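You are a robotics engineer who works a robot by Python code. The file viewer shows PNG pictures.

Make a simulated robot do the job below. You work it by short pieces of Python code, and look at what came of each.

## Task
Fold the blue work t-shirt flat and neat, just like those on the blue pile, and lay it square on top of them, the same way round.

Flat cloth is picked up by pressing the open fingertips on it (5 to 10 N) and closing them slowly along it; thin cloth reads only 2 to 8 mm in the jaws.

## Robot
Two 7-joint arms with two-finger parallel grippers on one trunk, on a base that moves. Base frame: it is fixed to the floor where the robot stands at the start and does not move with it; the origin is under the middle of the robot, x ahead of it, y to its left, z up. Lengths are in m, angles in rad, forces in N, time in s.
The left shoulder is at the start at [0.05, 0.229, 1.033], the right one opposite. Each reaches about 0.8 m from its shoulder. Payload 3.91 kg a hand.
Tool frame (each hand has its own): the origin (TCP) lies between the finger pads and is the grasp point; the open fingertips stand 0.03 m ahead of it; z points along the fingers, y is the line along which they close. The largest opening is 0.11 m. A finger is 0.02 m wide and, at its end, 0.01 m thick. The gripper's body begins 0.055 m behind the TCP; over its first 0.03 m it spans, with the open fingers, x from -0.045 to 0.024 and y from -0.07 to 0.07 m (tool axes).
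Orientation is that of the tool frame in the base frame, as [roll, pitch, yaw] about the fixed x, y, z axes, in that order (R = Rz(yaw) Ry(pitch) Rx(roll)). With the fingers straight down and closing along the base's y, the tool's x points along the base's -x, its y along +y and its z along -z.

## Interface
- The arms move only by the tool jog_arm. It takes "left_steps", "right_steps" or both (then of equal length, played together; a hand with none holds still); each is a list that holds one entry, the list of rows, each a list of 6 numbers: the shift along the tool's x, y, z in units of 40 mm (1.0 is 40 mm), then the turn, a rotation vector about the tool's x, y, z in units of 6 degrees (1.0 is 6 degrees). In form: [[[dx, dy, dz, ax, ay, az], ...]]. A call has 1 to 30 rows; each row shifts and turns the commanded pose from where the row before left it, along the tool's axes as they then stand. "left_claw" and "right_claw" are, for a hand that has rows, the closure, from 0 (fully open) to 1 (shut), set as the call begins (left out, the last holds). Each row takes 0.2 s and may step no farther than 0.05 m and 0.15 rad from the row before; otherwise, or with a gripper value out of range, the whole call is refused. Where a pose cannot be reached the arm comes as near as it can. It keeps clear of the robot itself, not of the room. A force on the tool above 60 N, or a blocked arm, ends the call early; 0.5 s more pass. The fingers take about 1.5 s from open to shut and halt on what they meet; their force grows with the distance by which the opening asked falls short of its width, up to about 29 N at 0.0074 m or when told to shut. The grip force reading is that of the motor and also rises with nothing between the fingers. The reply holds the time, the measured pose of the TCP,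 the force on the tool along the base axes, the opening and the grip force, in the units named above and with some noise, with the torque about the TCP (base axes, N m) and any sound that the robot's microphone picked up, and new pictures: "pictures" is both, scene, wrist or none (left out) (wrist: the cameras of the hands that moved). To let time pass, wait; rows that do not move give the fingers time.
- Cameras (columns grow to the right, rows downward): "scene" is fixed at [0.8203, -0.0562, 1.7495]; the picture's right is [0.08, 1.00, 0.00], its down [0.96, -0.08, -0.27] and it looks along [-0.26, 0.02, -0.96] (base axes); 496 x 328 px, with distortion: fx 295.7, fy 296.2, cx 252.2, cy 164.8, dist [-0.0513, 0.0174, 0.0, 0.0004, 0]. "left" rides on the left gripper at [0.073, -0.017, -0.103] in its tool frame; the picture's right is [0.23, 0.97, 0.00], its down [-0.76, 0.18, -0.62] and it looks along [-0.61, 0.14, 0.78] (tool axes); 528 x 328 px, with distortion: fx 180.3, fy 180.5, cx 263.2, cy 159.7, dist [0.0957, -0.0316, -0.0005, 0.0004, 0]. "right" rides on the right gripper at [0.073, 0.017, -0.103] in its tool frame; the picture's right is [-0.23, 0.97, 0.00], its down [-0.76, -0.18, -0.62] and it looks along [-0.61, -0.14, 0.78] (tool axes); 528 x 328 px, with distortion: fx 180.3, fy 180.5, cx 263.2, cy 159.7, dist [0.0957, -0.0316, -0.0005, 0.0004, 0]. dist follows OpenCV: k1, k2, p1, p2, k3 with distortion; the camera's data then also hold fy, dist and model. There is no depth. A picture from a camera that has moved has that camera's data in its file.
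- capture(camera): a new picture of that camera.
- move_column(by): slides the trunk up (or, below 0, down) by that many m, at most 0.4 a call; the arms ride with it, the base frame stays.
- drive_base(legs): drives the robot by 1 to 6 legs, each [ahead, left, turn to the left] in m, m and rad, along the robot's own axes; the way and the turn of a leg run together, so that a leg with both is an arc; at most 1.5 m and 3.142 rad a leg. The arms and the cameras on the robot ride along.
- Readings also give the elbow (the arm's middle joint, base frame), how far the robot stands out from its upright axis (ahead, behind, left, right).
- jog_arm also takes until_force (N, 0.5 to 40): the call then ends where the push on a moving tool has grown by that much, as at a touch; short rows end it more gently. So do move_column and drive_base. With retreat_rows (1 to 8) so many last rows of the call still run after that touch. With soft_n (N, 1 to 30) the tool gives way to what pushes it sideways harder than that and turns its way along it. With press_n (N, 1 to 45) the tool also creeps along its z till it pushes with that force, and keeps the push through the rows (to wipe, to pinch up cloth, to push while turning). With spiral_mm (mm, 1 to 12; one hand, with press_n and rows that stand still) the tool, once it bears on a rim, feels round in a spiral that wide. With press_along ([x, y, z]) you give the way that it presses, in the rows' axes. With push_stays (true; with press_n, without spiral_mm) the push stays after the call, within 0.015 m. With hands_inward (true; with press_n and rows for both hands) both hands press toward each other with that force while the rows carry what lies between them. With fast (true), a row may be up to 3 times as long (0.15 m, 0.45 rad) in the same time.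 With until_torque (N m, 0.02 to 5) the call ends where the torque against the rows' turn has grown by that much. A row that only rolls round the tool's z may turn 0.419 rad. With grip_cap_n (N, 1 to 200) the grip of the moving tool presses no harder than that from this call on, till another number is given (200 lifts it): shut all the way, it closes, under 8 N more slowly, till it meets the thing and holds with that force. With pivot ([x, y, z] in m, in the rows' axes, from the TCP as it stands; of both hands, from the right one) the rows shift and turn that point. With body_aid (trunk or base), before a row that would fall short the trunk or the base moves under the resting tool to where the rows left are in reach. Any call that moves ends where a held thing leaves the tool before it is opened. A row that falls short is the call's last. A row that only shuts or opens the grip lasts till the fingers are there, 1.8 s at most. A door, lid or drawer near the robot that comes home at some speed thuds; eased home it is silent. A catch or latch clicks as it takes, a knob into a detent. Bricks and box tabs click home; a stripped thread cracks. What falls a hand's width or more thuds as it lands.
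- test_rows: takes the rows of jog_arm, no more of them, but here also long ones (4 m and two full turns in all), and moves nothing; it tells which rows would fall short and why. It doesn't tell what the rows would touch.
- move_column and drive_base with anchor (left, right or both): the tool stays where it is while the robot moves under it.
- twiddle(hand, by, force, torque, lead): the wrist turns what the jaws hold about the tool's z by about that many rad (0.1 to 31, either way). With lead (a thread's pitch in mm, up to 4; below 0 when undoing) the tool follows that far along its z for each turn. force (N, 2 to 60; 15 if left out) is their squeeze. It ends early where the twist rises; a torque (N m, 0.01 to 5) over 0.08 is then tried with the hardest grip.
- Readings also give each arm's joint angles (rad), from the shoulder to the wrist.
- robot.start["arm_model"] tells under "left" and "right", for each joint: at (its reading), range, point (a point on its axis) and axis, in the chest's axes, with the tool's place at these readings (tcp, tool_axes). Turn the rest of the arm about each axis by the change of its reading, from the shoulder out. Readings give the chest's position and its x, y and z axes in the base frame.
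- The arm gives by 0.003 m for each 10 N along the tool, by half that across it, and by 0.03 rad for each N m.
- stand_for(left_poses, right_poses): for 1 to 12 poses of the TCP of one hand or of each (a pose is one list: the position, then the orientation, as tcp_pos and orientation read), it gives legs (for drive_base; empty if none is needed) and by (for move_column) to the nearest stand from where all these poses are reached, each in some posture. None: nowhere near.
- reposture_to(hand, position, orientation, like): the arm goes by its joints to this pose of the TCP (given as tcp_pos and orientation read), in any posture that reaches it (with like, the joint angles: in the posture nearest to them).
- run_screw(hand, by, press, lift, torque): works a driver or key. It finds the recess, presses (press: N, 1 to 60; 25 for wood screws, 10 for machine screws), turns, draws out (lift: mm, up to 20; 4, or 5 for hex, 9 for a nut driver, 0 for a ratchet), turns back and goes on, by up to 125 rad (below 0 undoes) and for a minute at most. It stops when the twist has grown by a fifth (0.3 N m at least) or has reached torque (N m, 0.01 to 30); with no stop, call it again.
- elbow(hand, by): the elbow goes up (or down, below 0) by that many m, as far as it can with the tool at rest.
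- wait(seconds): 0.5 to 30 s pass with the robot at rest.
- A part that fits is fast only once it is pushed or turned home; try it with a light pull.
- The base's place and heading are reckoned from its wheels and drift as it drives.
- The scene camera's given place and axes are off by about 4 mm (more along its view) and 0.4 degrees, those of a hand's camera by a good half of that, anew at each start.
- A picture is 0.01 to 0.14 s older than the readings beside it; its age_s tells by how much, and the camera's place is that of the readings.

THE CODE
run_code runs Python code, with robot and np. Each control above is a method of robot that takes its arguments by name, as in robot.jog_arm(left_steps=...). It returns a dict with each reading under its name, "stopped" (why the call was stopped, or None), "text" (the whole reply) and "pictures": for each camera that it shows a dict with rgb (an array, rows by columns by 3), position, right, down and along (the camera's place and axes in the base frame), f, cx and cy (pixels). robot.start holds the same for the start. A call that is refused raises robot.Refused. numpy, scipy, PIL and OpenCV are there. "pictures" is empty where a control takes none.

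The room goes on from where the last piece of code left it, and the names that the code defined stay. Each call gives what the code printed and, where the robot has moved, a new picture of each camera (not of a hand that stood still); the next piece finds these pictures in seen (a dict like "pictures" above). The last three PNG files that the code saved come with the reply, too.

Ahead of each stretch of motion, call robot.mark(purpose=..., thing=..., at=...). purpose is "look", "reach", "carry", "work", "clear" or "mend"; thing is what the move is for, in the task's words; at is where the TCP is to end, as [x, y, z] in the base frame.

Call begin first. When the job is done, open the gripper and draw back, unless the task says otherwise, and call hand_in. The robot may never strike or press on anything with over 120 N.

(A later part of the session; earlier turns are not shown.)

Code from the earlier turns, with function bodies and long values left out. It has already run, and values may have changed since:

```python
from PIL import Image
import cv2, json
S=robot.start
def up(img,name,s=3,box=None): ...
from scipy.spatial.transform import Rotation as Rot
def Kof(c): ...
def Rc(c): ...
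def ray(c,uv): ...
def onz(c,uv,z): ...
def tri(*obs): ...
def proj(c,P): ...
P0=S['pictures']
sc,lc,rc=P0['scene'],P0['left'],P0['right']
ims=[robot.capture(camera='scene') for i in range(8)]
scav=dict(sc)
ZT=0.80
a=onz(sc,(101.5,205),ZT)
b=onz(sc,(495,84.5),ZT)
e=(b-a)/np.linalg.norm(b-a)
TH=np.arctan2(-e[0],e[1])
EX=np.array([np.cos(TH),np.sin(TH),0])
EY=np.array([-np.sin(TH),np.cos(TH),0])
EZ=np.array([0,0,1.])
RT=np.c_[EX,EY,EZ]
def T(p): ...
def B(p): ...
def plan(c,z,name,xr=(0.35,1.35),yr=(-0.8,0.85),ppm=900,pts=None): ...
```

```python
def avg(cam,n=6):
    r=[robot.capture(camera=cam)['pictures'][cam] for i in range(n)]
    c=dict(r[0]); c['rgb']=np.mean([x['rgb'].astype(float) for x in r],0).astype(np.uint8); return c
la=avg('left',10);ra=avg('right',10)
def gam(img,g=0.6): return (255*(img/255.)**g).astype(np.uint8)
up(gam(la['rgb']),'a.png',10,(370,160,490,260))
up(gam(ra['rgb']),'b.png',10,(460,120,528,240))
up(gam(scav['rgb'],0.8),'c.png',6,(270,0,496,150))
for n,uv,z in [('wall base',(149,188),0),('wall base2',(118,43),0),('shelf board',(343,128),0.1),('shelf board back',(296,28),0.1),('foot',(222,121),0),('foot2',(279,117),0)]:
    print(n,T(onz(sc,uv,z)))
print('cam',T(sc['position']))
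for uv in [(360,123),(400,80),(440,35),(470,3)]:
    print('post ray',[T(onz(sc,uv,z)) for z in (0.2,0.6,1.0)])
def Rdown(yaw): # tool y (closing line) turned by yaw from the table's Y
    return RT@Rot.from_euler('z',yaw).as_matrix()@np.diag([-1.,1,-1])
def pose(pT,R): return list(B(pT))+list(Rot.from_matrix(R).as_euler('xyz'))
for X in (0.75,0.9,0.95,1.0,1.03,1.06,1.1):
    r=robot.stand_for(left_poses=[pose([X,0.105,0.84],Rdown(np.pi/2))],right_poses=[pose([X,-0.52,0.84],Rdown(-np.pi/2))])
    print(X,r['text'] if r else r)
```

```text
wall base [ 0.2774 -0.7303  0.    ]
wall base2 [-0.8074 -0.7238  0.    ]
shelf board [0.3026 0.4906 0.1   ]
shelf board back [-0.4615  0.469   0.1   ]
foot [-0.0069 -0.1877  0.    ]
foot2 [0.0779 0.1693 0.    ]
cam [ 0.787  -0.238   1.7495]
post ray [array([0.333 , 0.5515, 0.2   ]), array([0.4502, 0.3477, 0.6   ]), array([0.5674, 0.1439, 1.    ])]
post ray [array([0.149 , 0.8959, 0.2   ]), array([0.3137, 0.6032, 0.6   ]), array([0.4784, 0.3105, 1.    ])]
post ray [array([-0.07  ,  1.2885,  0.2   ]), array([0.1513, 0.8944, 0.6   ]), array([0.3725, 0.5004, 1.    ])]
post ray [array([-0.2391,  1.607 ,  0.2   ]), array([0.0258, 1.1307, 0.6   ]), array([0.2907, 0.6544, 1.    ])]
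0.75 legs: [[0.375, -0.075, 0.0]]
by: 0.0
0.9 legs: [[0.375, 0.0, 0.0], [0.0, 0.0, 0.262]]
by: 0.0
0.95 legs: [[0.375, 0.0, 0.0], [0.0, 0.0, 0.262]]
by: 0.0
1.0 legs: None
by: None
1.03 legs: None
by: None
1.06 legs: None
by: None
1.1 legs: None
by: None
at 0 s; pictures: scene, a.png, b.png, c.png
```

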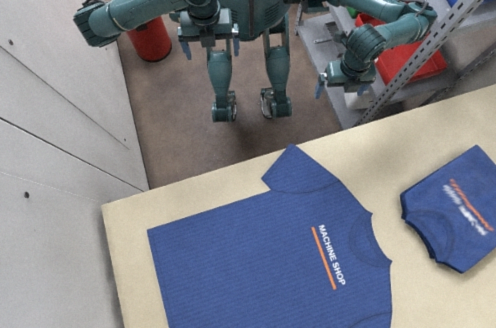

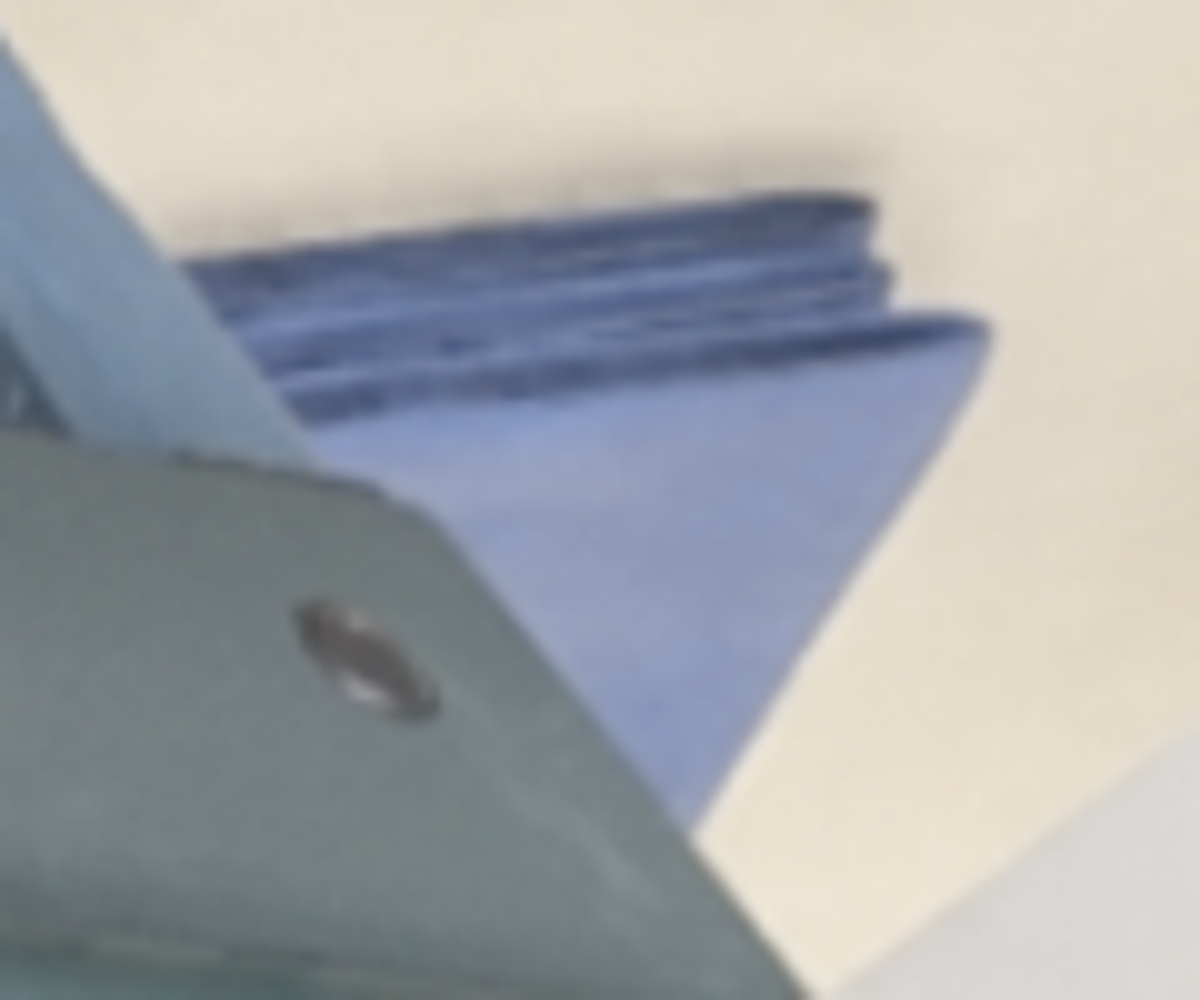

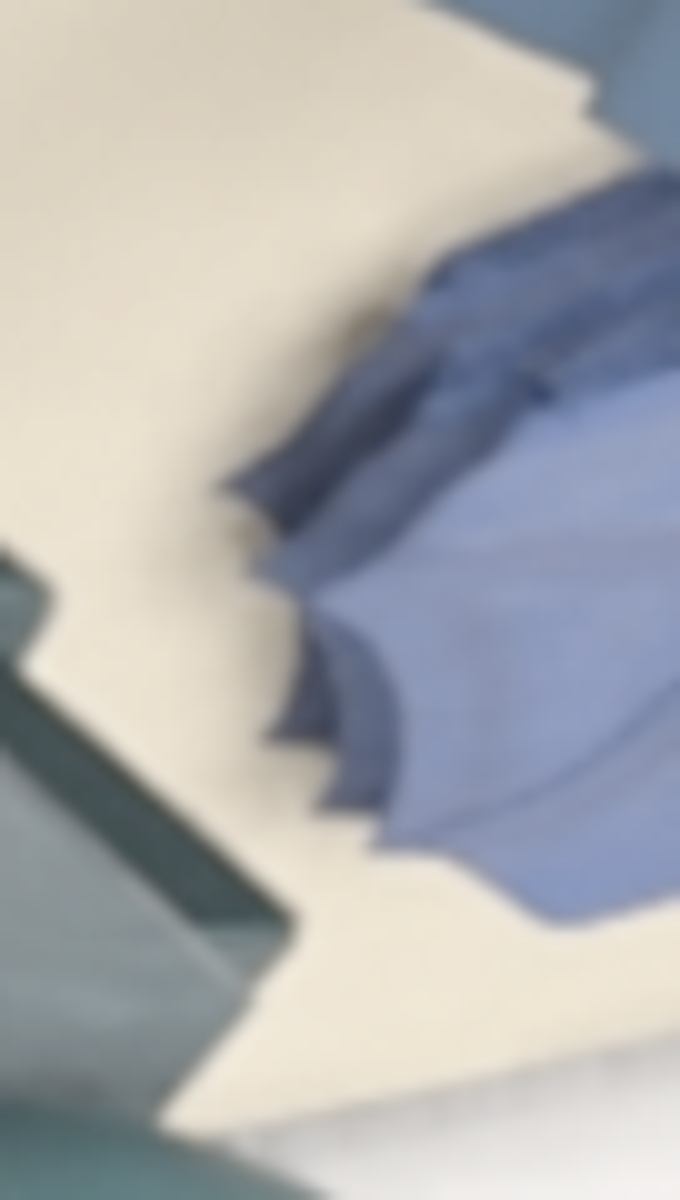

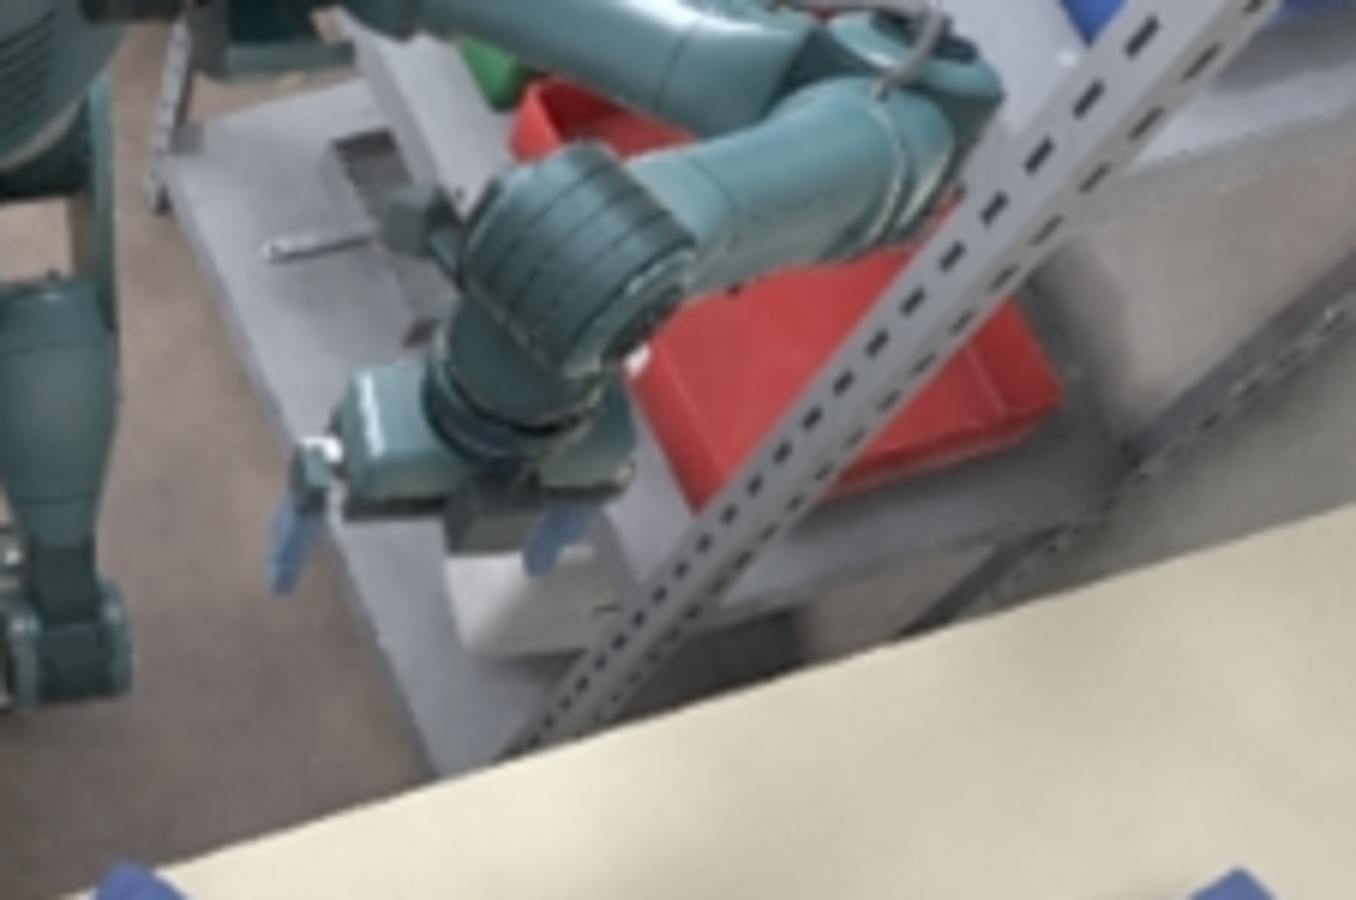

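```python
from scipy.optimize import least_squares
AM=S['arm_model']
def fk(hand,q):
    m=AM[hand];R=np.eye(3);t=np.zeros(3);pts=[]
    for i in range(7):
        p=np.array(m['point'][i]);a=np.array(m['axis'][i]);a=a/np.linalg.norm(a)
        pts.append(R@p+t)
        Ri=Rot.from_rotvec(a*(q[i]-m['at'][i])).as_matrix()
        t=R@(p-Ri@p)+t;R=R@Ri
    return R@np.array(m['tcp'])+t,R@np.array(m['tool_axes']).T,pts
def ik(hand,p,R,q0,w=0.003):
    rg=np.array(AM[hand]['range'])
    def f(q):
        pp,RR,_=fk(hand,q)
        return np.r_[(pp-p),0.2*Rot.from_matrix(RR@R.T).as_rotvec(),w*(q-q0)]
    r=least_squares(f,np.clip(q0,rg[:,0]+0.021,rg[:,1]-0.021),bounds=(rg[:,0]+0.02,rg[:,1]-0.02))
    return r.x,np.linalg.norm(r.fun[:3]),np.linalg.norm(r.fun[3:6])/0.2
def RtT(yaw=0,tilt=0,tiltx=0):
    # in table frame. tilt>0: fingers point toward +X ; tiltx>0: fingers point toward +Y
    return Rot.from_euler('x',tiltx).as_matrix()@Rot.from_euler('y',-tilt).as_matrix()@Rot.from_euler('z',yaw).as_matrix()@np.diag([-1.,1,-1])
def ikT(hand,p,R,base,q0):
    bx,by,bh,bz=base;Rb=Rot.from_euler('z',bh).as_matrix()
    q,ep,er=ik(hand,Rb.T@(np.array(p)-[bx,by,bz]),Rb.T@R,np.array(q0))
    el=Rb@fk(hand,q)[2][3]+[bx,by,bz]
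    return q,ep,er,el
for hand,Y in (('left',0.105),('right',-0.52)):
  for yaw in (np.pi/2,-np.pi/2):
    q=np.array(AM[hand]['at']);base=(0.33,-0.16,0,1.10)
    print(hand,yaw)
    for s in np.linspace(0,1,5): q,ep,er,el=ikT(hand,[0.745,Y,0.9],RtT(yaw*s),base,q)
    for X,z,t in [(0.745,0.83,0),(0.74,1.1,0.4),(0.70,1.25,0.8),(0.6,1.37,1.2),(0.58,1.33,1.2),(0.75,1.15,0.7),(0.9,0.95,0.3),(0.96,0.85,0.),(1.0,0.85,0.2),(1.03,0.85,0.3)]:
        q,ep,er,el=ikT(hand,[X,Y,z],RtT(yaw,t),base,q); print(X,z,t,'err %.3f %.3f'%(ep,er),q.round(2),el.round(2))
```

```text
left 1.5707963267948966
0.745 0.83 0 err 0.000 0.000 [ 1.31  1.05 -1.51  1.95 -1.76  1.46 -0.66] [0.55 0.33 1.06]
0.74 1.1 0.4 err 0.000 0.000 [ 1.79  1.11 -1.19  2.1  -1.53  1.8  -0.58] [0.53 0.34 1.14]
0.7 1.25 0.8 err 0.000 0.000 [ 2.09  1.07 -1.01  2.1  -1.53  1.91 -0.57] [0.52 0.33 1.19]
0.6 1.37 1.2 err 0.000 0.000 [ 2.47  1.03 -0.92  2.08 -1.51  1.99 -0.56] [0.48 0.33 1.24]
0.58 1.33 1.2 err 0.000 0.000 [ 2.46  1.12 -0.88  2.24 -1.42  1.97 -0.47] [0.46 0.34 1.22]
0.75 1.15 0.7 err 0.000 0.000 [ 1.96  1.16 -1.25  2.18 -1.65  1.67 -0.57] [0.51 0.35 1.16]
0.9 0.95 0.3 err 0.000 0.000 [ 1.58  0.83 -1.49  1.54 -1.76  1.43 -0.86] [0.6  0.28 1.1 ]
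0.96 0.85 0.0 err 0.000 0.001 [ 1.44  0.42 -1.5   0.73 -1.67  1.5  -1.26] [0.67 0.18 1.06]
1.0 0.85 0.2 err 0.000 0.000 [ 1.44  0.4  -1.49  0.7  -1.73  1.3  -1.27] [0.67 0.17 1.06]
1.03 0.85 0.3 err 0.000 0.000 [ 1.43  0.32 -1.48  0.54 -1.74  1.19 -1.34] [0.68 0.15 1.06]
left -1.5707963267948966
0.745 0.83 0 err 0.038 0.345 [ 2.05  0.72 -2.55  2.19 -1.99  0.94 -2.98] [0.6  0.27 1.2 ]
0.74 1.1 0.4 err 0.053 0.428 [ 2.89  0.73 -2.55  2.42 -1.68  1.06 -2.98] [0.46 0.27 1.33]
0.7 1.25 0.8 err 0.058 0.449 [ 2.95  0.93 -2.04  2.39 -1.6   1.48 -2.98] [0.43 0.31 1.29]
0.6 1.37 1.2 err 0.067 0.416 [ 2.7   0.92 -1.17  2.29 -1.48  1.99 -2.98] [0.46 0.3  1.29]
0.58 1.33 1.2 err 0.058 0.333 [ 2.69  0.98 -1.11  2.41 -1.39  1.99 -2.98] [0.45 0.32 1.27]
0.75 1.15 0.7 err 0.047 0.336 [ 2.95  0.79 -2.53  2.4  -1.85  1.07 -2.98] [0.44 0.28 1.32]
0.9 0.95 0.3 err 0.040 0.440 [ 2.23  0.62 -2.55  1.92 -2.05  0.78 -2.98] [0.59 0.24 1.25]
0.96 0.85 0.0 err 0.052 0.648 [ 1.94  0.51 -2.55  1.62 -2.05  0.62 -2.98] [0.64 0.21 1.18]
1.0 0.85 0.2 err 0.042 0.543 [ 1.88  0.49 -2.55  1.46 -2.17  0.5  -2.98] [0.65 0.2  1.17]
1.03 0.85 0.3 err 0.038 0.501 [ 1.83  0.46 -2.55  1.34 -2.23  0.42 -2.98] [0.66 0.2  1.16]
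right 1.5707963267948966
0.745 0.83 0 err 0.061 0.506 [ 1.99  0.94 -2.55  2.18 -2.17  1.08 -2.98] [ 0.56 -0.63  1.16]
0.74 1.1 0.4 err 0.079 0.584 [ 2.83  0.95 -2.55  2.42 -1.81  1.31 -2.98] [ 0.45 -0.64  1.27]
0.7 1.25 0.8 err 0.087 0.616 [ 2.95  1.09 -2.12  2.41 -1.74  1.6  -2.98] [ 0.42 -0.66  1.25]
0.6 1.37 1.2 err 0.097 0.606 [ 2.8   1.11 -1.31  2.33 -1.54  1.99 -2.98] [ 0.43 -0.66  1.25]
0.58 1.33 1.2 err 0.093 0.534 [ 2.82  1.17 -1.28  2.45 -1.44  1.99 -2.98] [ 0.42 -0.67  1.23]
0.75 1.15 0.7 err 0.072 0.513 [ 2.94  0.99 -2.55  2.41 -1.96  1.29 -2.98] [ 0.43 -0.64  1.27]
0.9 0.95 0.3 err 0.053 0.567 [ 2.18  0.84 -2.55  1.9  -2.26  0.81 -2.98] [ 0.57 -0.61  1.21]
0.96 0.85 0.0 err 0.057 0.740 [ 1.89  0.7  -2.55  1.58 -2.26  0.57 -2.98] [ 0.62 -0.58  1.16]
1.0 0.85 0.2 err 0.043 0.618 [ 1.83  0.68 -2.55  1.4  -2.4   0.38 -2.98] [ 0.62 -0.57  1.15]
1.03 0.85 0.3 err 0.038 0.562 [ 1.78  0.63 -2.55  1.26 -2.44  0.27 -2.98] [ 0.63 -0.56  1.14]
right -1.5707963267948966
0.745 0.83 0 err 0.000 0.000 [ 1.49  1.25 -1.73  1.86 -1.67  1.35 -0.94] [ 0.5  -0.68  1.09]
0.74 1.1 0.4 err 0.000 0.000 [ 1.94  1.35 -1.37  2.01 -1.5   1.73 -0.9 ] [ 0.46 -0.69  1.14]
0.7 1.25 0.8 err 0.000 0.000 [ 2.21  1.33 -1.16  2.01 -1.5   1.81 -0.9 ] [ 0.45 -0.69  1.16]
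0.6 1.37 1.2 err 0.000 0.000 [ 2.49  1.3  -0.96  1.99 -1.5   1.91 -0.89] [ 0.43 -0.68  1.19]
0.58 1.33 1.2 err 0.000 0.000 [ 2.48  1.43 -0.95  2.14 -1.42  1.87 -0.85] [ 0.41 -0.69  1.15]
0.75 1.15 0.7 err 0.000 0.000 [ 2.02  1.41 -1.34  2.09 -1.61  1.58 -0.9 ] [ 0.44 -0.69  1.13]
0.9 0.95 0.3 err 0.000 0.000 [ 1.63  0.99 -1.56  1.45 -1.68  1.37 -1.1 ] [ 0.57 -0.64  1.11]
0.96 0.85 0.0 err 0.000 0.001 [ 1.46  0.5  -1.56  0.56 -1.59  1.47 -1.51] [ 0.66 -0.52  1.07]
1.0 0.85 0.2 err 0.000 0.000 [ 1.45  0.47 -1.54  0.51 -1.61  1.27 -1.53] [ 0.66 -0.51  1.07]
1.03 0.85 0.3 err 0.001 0.002 [ 1.45  0.31 -1.5   0.18 -1.59  1.16 -1.7 ] [ 0.68 -0.46  1.06]
at 0 s; pictures: none, as the robot has not moved
```

```python
ST={'r':S}
def upd(r):
    ST['r']=r; return r
def cur(hand):
    r=ST['r']; return T(r[hand+'_tcp_pos']), RT.T@Rot.from_euler('xyz',r[hand+'_orientation']).as_matrix()
def tip(hand):
    p,R=cur(hand); return p+0.03*R[:,2]
def basepose():
    x,y,h=ST['r']['robot x, y, heading']; p=T([x,y,0]); return np.array([p[0],p[1],h-TH])
def show(r=None):
    r=r or ST['r']
    print('t',r['clock'],'stopped',r['stopped'],'base',basepose(),'chest z',r['chest position'][2],'out',r['stands out'])
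    for h in ('left','right'):
        p,R=cur(h)
        print(h,'tip',tip(h),'z',R[:,2].round(2),'y',R[:,1].round(2),'F',T(r[h+'_ft_force']).round(1),'w',r[h+'_gripper_width'],r[h+'_finger_force'],'elb',T(r[h+'_elbow']).round(2),'q',np.round(r[h+'_joint angles'],2))
def leg_to(X,Y,H):
    b=basepose();d=Rot.from_euler('z',-b[2]).as_matrix()[:2,:2]@(np.array([X,Y])-b[:2]);th=H-b[2]
    if abs(th)>1e-4:
        V=np.array([[np.sin(th),-(1-np.cos(th))],[1-np.cos(th),np.sin(th)]])/th; d=np.linalg.solve(V,d)
    return [float(d[0]),float(d[1]),float(th)]
def drive(X,Y,H,**k):
    return upd(robot.drive_base(legs=[leg_to(X,Y,H)],**k))
def mark(purpose,thing,pT): robot.mark(purpose=purpose,thing=thing,at=[float(v) for v in B(pT)])
mark('reach','blue work t-shirt',[0.743,0.105,0.83])
r=drive(0.19,-0.13,0.0); show(); print(r['text'])
```

```text
t 2.0 stopped None base [ 0.1893 -0.1269 -0.0022] chest z 1.0329 out [0.47, 0.3, 0.51, 0.44]
left tip [0.6121 0.0958 1.0085] z [ 0.01 -0.01 -1.  ] y [-0.    1.   -0.01] F [-0.1  0.1 -0.4] w 0.11 0.2 elb [0.45 0.32 1.09] q [ 1.81  0.82 -1.25  1.75 -1.3   2.01 -2.12]
right tip [ 0.5185 -0.2384  1.0924] z [-0.    0.01 -1.  ] y [-0.    1.    0.01] F [-0.1 -0.1 -0.3] w 0.11 0.1 elb [ 0.47 -0.5   1.18] q [ 2.09  0.56 -1.24  1.79 -0.95  2.   -1.69]
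clock: 2.0
left_tcp_pos: [0.5749, 0.2302, 1.0385]
left_orientation: [-3.136, 0.009, -2.915]
left_ft_force: [-0.1, 0.1, -0.4]
left_torque: [-0.01, -0.02, 0.0]
left_gripper_width: 0.11
left_finger_force: 0.2
left_joint angles: [1.813, 0.817, -1.251, 1.749, -1.3, 2.012, -2.122]
left_elbow: [0.3721, 0.4092, 1.0932]
right_tcp_pos: [0.5587, -0.1168, 1.1224]
right_orientation: [3.135, 0.0, -2.913]
right_ft_force: [-0.1, -0.1, -0.3]
right_torque: [0.01, -0.01, 0.01]
right_gripper_width: 0.11
right_finger_force: 0.1
right_joint angles: [2.093, 0.555, -1.243, 1.789, -0.948, 2.002, -1.688]
right_elbow: [0.5722, -0.3851, 1.1751]
trunk travel left (down, up): [-0.253, 0.25]
robot x, y, heading: [0.2129, -0.0814, 0.223]
stands out: [0.47, 0.3, 0.51, 0.44]
chest position: [0.2109, -0.0826, 1.0329]
chest axes: [[0.9742, 0.2257, -0.0002], [-0.2257, 0.9742, 0.0], [0.0002, 0.0, 1.0]]
at 2 s; pictures: scene, right, left
```

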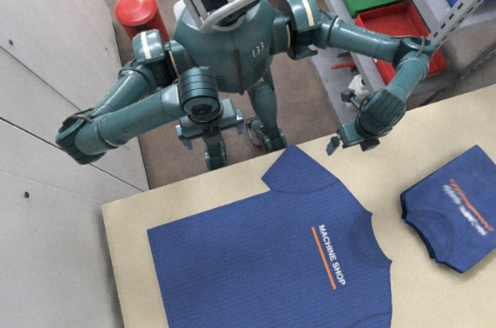

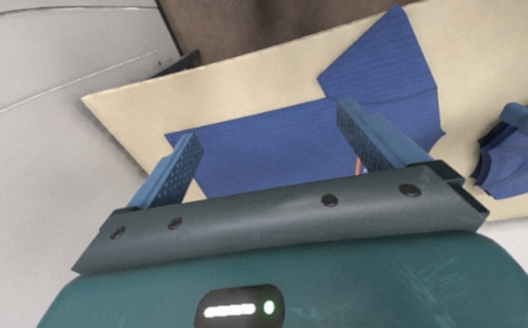

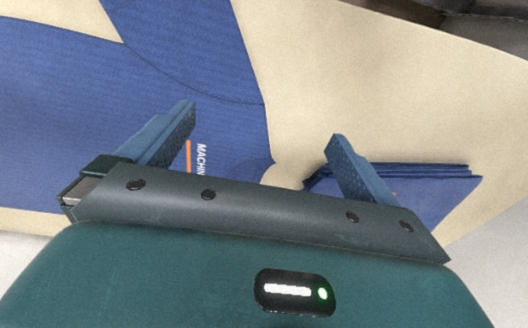

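```python
l1=avg('left');r1=avg('right')
a=plan(l1,ZT,None,xr=(0.45,1.4),yr=(-0.75,0.8),ppm=900)
b=plan(r1,ZT,None,xr=(0.45,1.4),yr=(-0.75,0.8),ppm=900)
Image.fromarray(a).save('a.png');Image.fromarray(b).save('b.png')
up(l1['rgb'],'c.png',3)
```

```text
at 2 s; pictures: a.png, b.png, c.png
```

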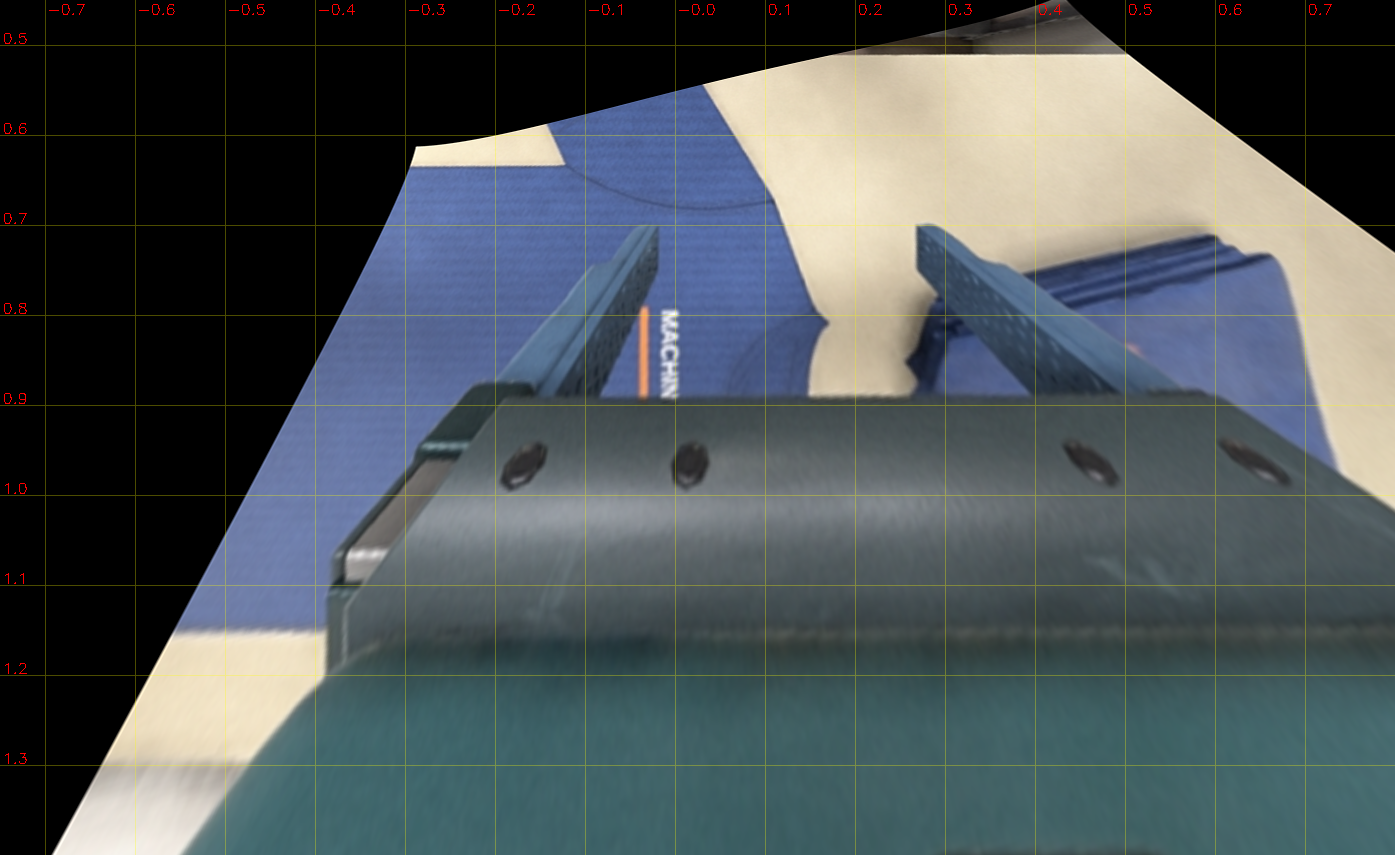

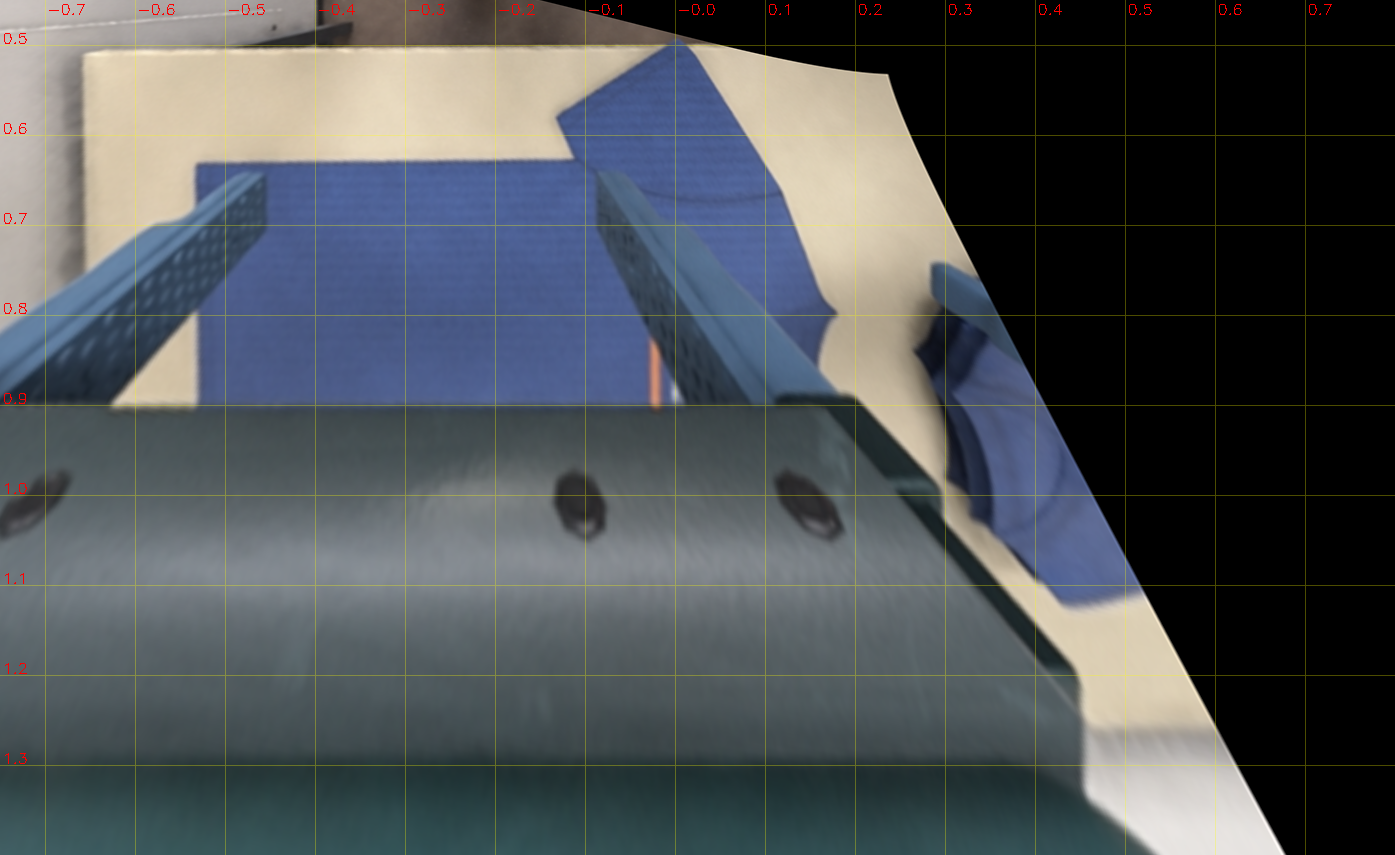

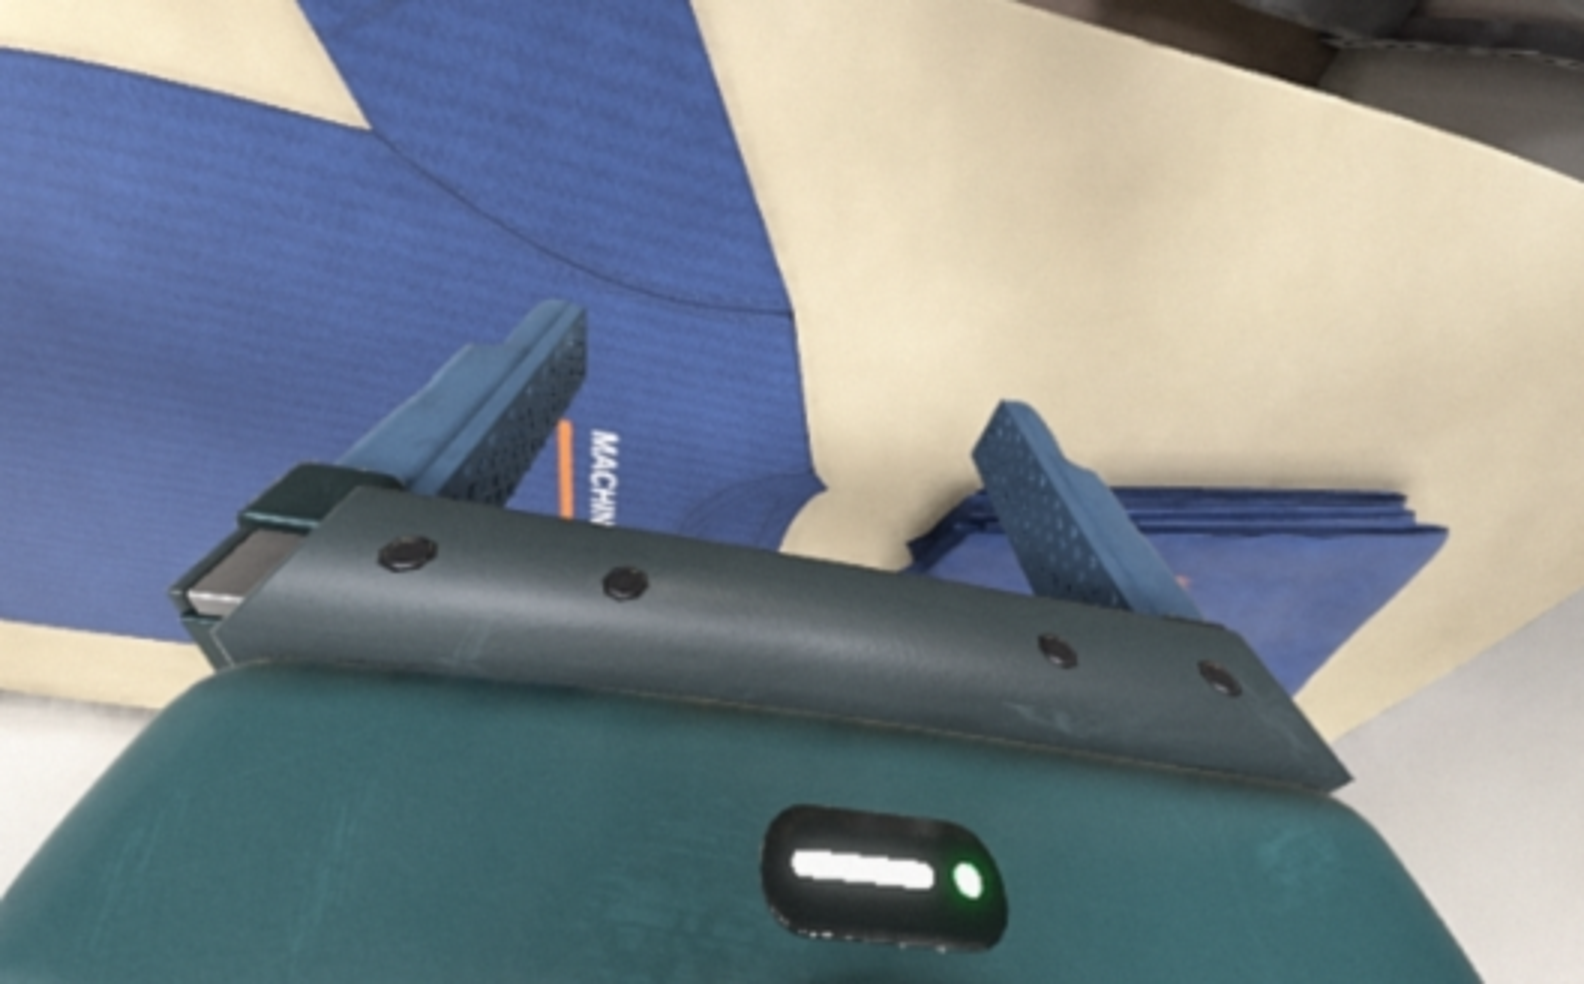

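```python
from scipy.spatial.transform import Slerp
from scipy.interpolate import PchipInterpolator
def sample(hand,wps,n,ts=None,ease=True):
    """wps: list of (fingertip pos in table frame, R). returns n TCP poses"""
    p0,R0=cur(hand);P=[p0+0.03*R0[:,2]]+[np.array(w[0],float) for w in wps];Rs=[R0]+[w[1] for w in wps]
    if ts is None:
        d=[max(np.linalg.norm(P[i+1]-P[i]),0.3*np.linalg.norm(Rot.from_matrix(Rs[i].T@Rs[i+1]).as_rotvec()),1e-4) for i in range(len(wps))]
        ts=np.r_[0,np.cumsum(d)]
    ts=np.array(ts,float);ts=ts/ts[-1]
    s=np.arange(1,n+1)/n
    if ease: s=0.5*s+0.5*(1-np.cos(np.pi*s))/2
    s=np.clip(s,0,1)
    pp=PchipInterpolator(ts,np.array(P))(s);RR=Slerp(ts,Rot.from_matrix(Rs))(s).as_matrix()
    return [(p-0.03*R[:,2],R) for p,R in zip(pp,RR)]
def torows(hand,poses):
    p,R=cur(hand);rows=[]
    for q,Q in poses:
        d=R.T@(q-p);w=Rot.from_matrix(R.T@Q).as_rotvec()
        assert np.linalg.norm(d)<=0.05 and np.linalg.norm(w)<=0.15,(hand,np.linalg.norm(d),np.linalg.norm(w))
        rows.append([float(v) for v in np.r_[d/0.04,w/np.radians(6)]]);p,R=q,Q
    return rows
def steps(L=None,R=None,n=10,ts=None,ease=True,hold=0):
    k={}
    if L is not None:k['left_steps']=[torows('left',sample('left',L,n,ts,ease))+[[0.]*6]*hold]
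    if R is not None:k['right_steps']=[torows('right',sample('right',R,n,ts,ease))+[[0.]*6]*hold]
    return k
def test(L=None,R=None,n=10,ts=None,ease=True):
    t=robot.test_rows(**steps(L,R,n,ts,ease))['text'];print(t);return t
def move(L=None,R=None,n=10,ts=None,ease=True,hold=0,**k):
    r=upd(robot.jog_arm(**steps(L,R,n,ts,ease,hold),**k));return r
def claw(w): return float(1-w/0.11)
H=np.pi/2
Lw=[([0.739,0.108,0.84],RtT(H))];Rw=[([0.737,-0.512,0.84],RtT(-H))]
t=test(Lw,Rw,16)
```

```text
every row is in reach
at 2 s; pictures: scene
```

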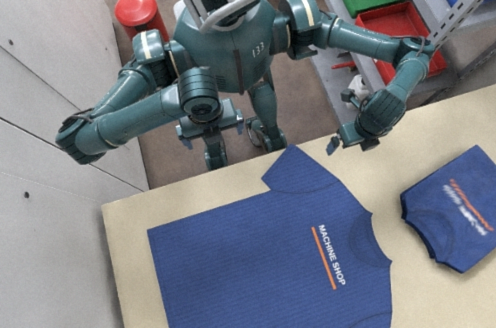

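```python
r=move(Lw,Rw,16,left_claw=claw(0.06),right_claw=claw(0.06));show()
l1=avg('left',4);r1=avg('right',4)
def tips(hand,w=None):
    p,R=cur(hand);w=w or ST['r'][hand+'_gripper_width'];t=p+0.03*R[:,2]
    return [t+s*R[:,1]*w/2+k*R[:,0]*0.01 for s in(-1,1) for k in (-1,1)]
a=plan(l1,ZT,None,xr=(0.55,0.95),yr=(-0.1,0.3),ppm=2000,pts=tips('left'))
b=plan(r1,ZT,None,xr=(0.55,0.95),yr=(-0.7,-0.3),ppm=2000,pts=tips('right'))
Image.fromarray(np.hstack([b,a])).save('a.png')
```

```text
t 5.7 stopped None base [ 0.1898 -0.1272 -0.0002] chest z 1.0331 out [0.61, 0.3, 0.47, 0.52]
left tip [0.7392 0.108  0.8399] z [ 0. -0. -1.] y [-1.  0. -0.] F [-0.5  0.1  0. ] w 0.0597 0.0 elb [0.49 0.28 1.06] q [ 1.7   0.66 -1.7   1.34 -1.46  1.55 -0.91]
right tip [ 0.7369 -0.5118  0.8403] z [ 0.  0. -1.] y [ 1. -0.  0.] F [ 0.   0.1 -0.2] w 0.0595 0.0 elb [ 0.45 -0.58  1.08] q [ 1.84  0.88 -1.93  1.22 -1.36  1.48 -1.26]
at 6 s; pictures: scene, right, left, a.png
```

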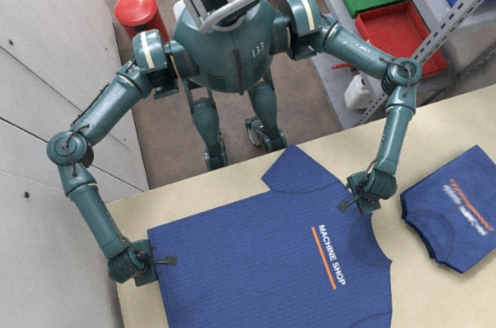

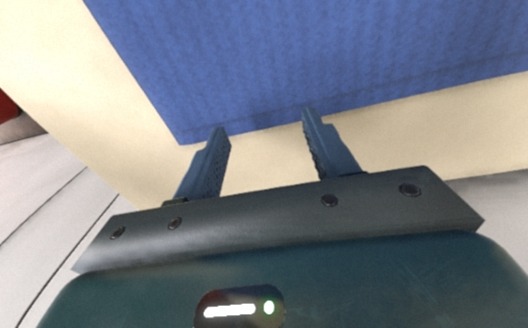

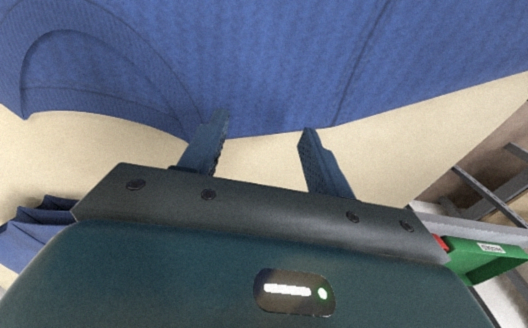

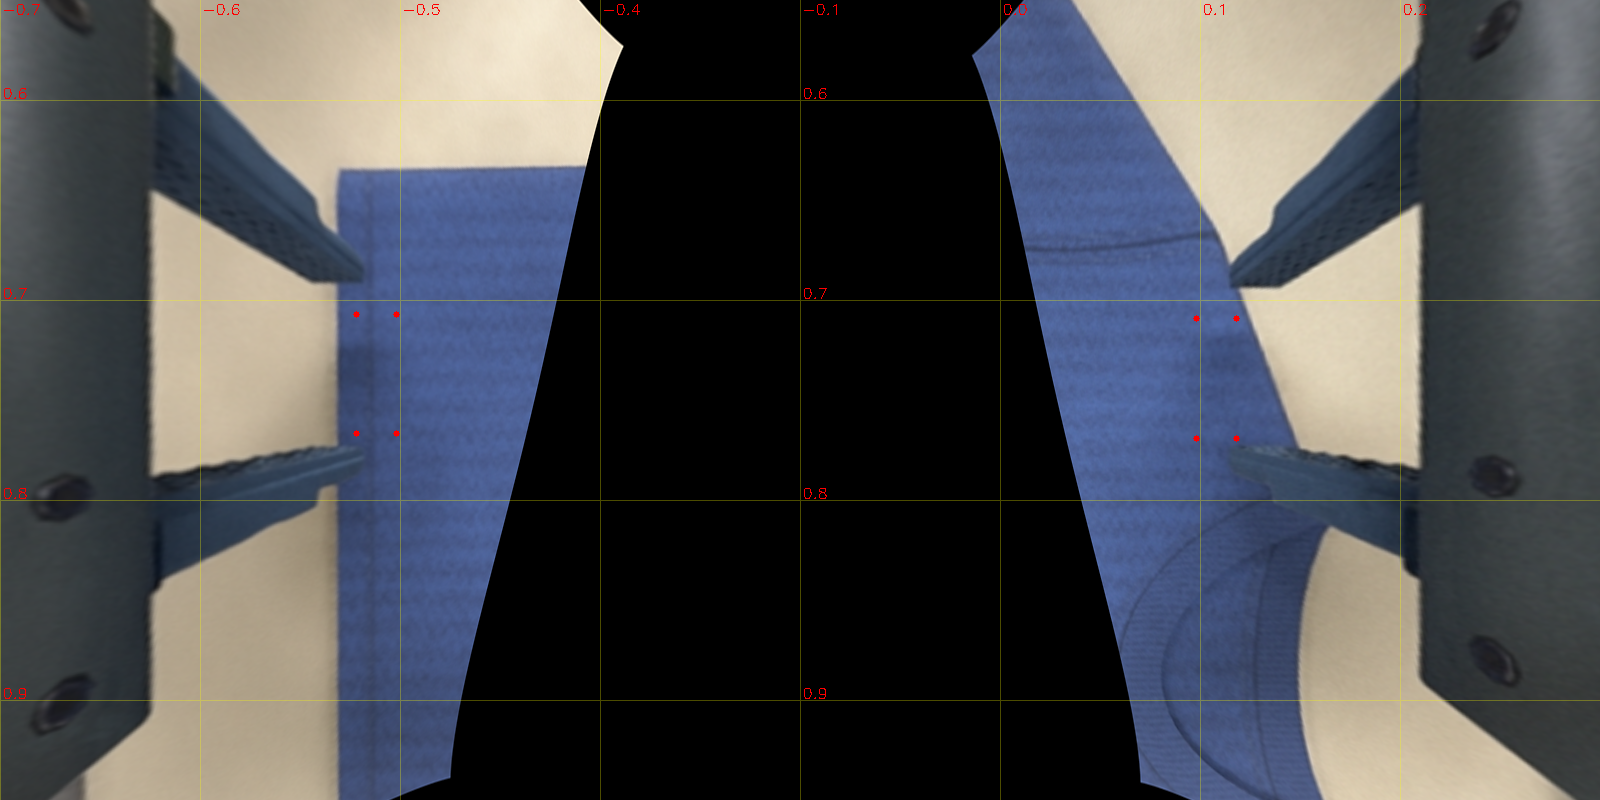

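```python
r=move([([0.743,0.104,0.822],RtT(H))],[([0.743,-0.513,0.822],RtT(-H))],3);show()
Z=[[0.]*6]
r=upd(robot.jog_arm(left_steps=[Z*7],right_steps=[Z*7],press_n=7));show();print(r['text'][:400])
```

```text
t 6.7 stopped None base [ 0.1898 -0.1272 -0.0002] chest z 1.0331 out [0.61, 0.3, 0.46, 0.52]
left tip [0.743  0.1036 0.8215] z [-0.  0. -1.] y [-1.  0.  0.] F [-0.3  0.1  0. ] w 0.0597 0.0 elb [0.5  0.27 1.06] q [ 1.67  0.64 -1.7   1.32 -1.48  1.52 -0.91]
right tip [ 0.7434 -0.5133  0.8221] z [ 0. -0. -1.] y [ 1. -0.  0.] F [-0.1  0.1 -0.7] w 0.0595 0.0 elb [ 0.45 -0.58  1.07] q [ 1.79  0.86 -1.93  1.18 -1.36  1.45 -1.28]
t 8.4 stopped None base [ 0.1898 -0.1272 -0.0002] chest z 1.0332 out [0.61, 0.3, 0.46, 0.52]
left tip [0.7435 0.1032 0.8077] z [ 0. -0. -1.] y [-1.  0. -0.] F [-1.2  0.8  6.9] w 0.0597 0.1 elb [0.5  0.27 1.05] q [ 1.64  0.64 -1.71  1.32 -1.49  1.49 -0.91]
right tip [ 0.7433 -0.5133  0.8045] z [ 0.01 -0.   -1.  ] y [ 1.   -0.    0.01] F [-0.3 -0.7  6.1] w 0.0595 0.1 elb [ 0.45 -0.58  1.07] q [ 1.76  0.86 -1.94  1.18 -1.37  1.41 -1.28]
clock: 8.4
left_tcp_pos: [0.7015, 0.2666, 0.8377]
left_orientation: [-3.137, 0.0, -1.346]
left_ft_force: [-1.3, 0.5, 6.9]
left_mean force: [-0.59, 0.25, 1.77]
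left_torque: [-0.03, -0.1, -0.02]
left_gripper_width: 0.0597
left_finger_force: 0.1
left_joint angles: [1.642, 0.644, -1.71, 1.319, -1.494, 1.489, -0.906]
left_elbow: [0.4219, 0.376, 1.0489]
right_tcp_pos: [0.839, -0.3344, 0.8345]
right_orie
at 8 s; pictures: scene, right, left
```

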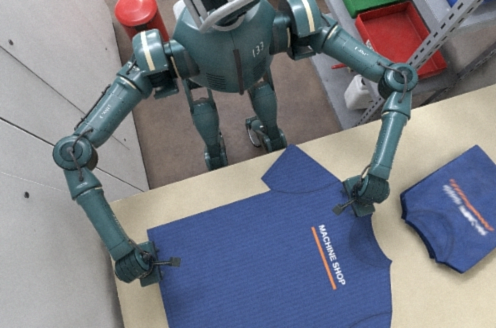

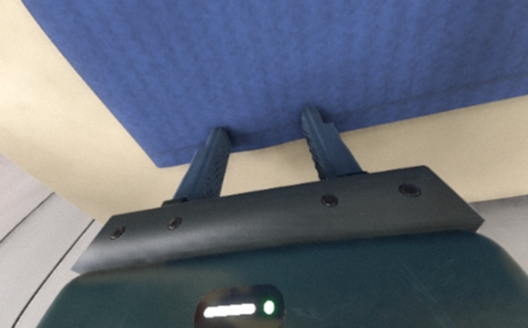

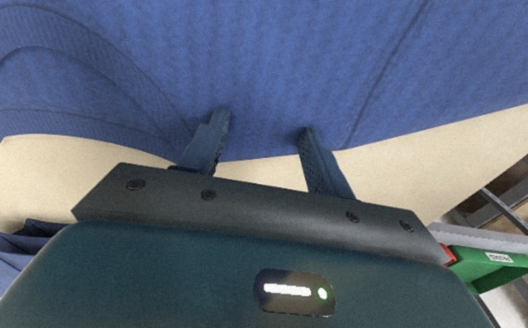

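```python
print(T(r['left_torque']),T(r['right_torque']))
lp=avg('left',3);rp=avg('right',3)
r=upd(robot.jog_arm(left_steps=[Z*7],right_steps=[Z*7],left_claw=1.0,right_claw=1.0,press_n=7));show()
def wrists(s=3,box=(130,40,400,220),name='w.png'):
    a=avg('right',3)['rgb'];b=avg('left',3)['rgb'];x0,y0,x1,y1=box
    up(gam(np.hstack([a[y0:y1,x0:x1],b[y0:y1,x0:x1]]),0.75),name,s)
wrists()
```

```text
[-0.0516 -0.0908 -0.02  ] [ 0.0563 -0.0231  0.01  ]
t 14.8 stopped None base [ 0.1898 -0.1272 -0.0002] chest z 1.033 out [0.61, 0.3, 0.46, 0.52]
left tip [0.7434 0.1032 0.8078] z [-0.  0. -1.] y [-1.  0.  0.] F [-0.1  0.2  6.2] w 0.0053 29.2 elb [0.5  0.27 1.05] q [ 1.64  0.64 -1.71  1.32 -1.49  1.49 -0.91]
right tip [ 0.7435 -0.5128  0.8045] z [ 0.  0. -1.] y [1. 0. 0.] F [-0.4  0.7  8. ] w 0.0045 7.1 elb [ 0.45 -0.58  1.07] q [ 1.75  0.86 -1.93  1.18 -1.37  1.42 -1.29]
at 15 s; pictures: scene, right, left, w.png
```

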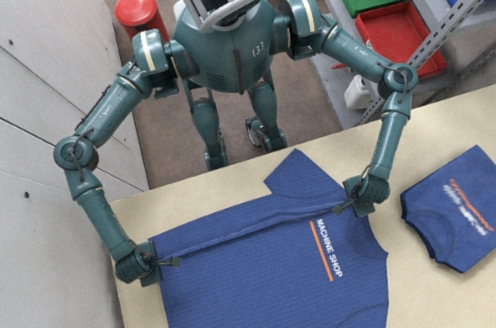

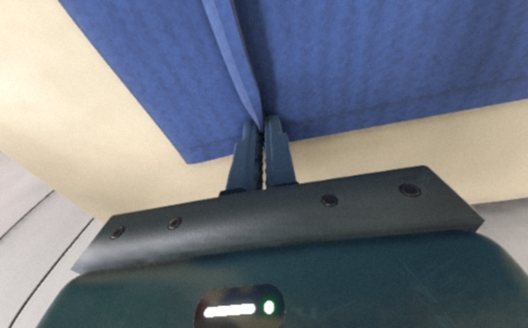

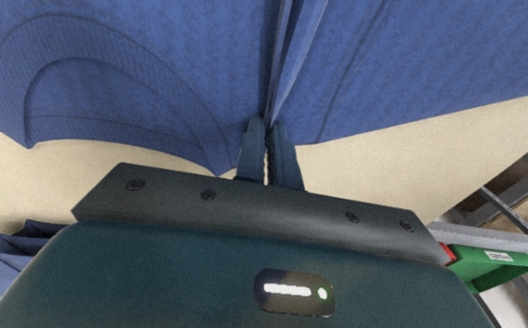

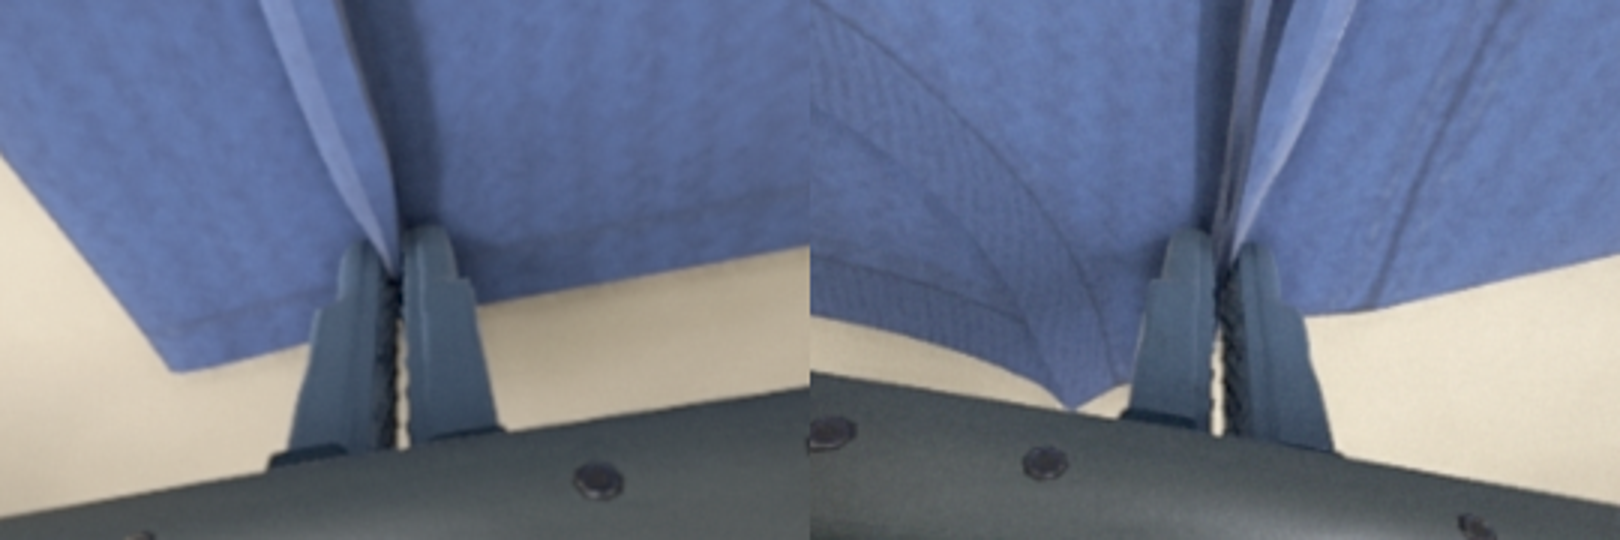

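```python
mark('work','blue work t-shirt',[0.72,0.104,1.35])
r=move([([0.743,0.104,0.85],RtT(H,0.03)),([0.743,0.105,1.08],RtT(H,0.45))],[([0.743,-0.513,0.847],RtT(-H,0.03)),([0.743,-0.514,1.077],RtT(-H,0.45))],12,hold=2);show()
up(avg('scene',3)['rgb'],'s.png',3)
```

```text
t 17.8 stopped None base [ 0.1898 -0.1272 -0.0002] chest z 1.0328 out [0.57, 0.3, 0.48, 0.54]
left tip [0.7433 0.1056 1.076 ] z [ 0.43  0.   -0.9 ] y [-0.9  -0.01 -0.43] F [-0.3 -0.4 -0.6] w 0.005 28.7 elb [0.45 0.29 1.15] q [ 2.08  0.73 -1.53  1.48 -1.54  1.65 -0.81]
right tip [ 0.7437 -0.5129  1.073 ] z [ 0.43 -0.   -0.9 ] y [0.9  0.   0.43] F [ 0.3  0.9 -1.3] w 0.0043 6.8 elb [ 0.39 -0.6   1.14] q [ 2.2   0.98 -1.74  1.36 -1.47  1.58 -1.2 ]
at 19 s; pictures: scene, right, left, s.png
```

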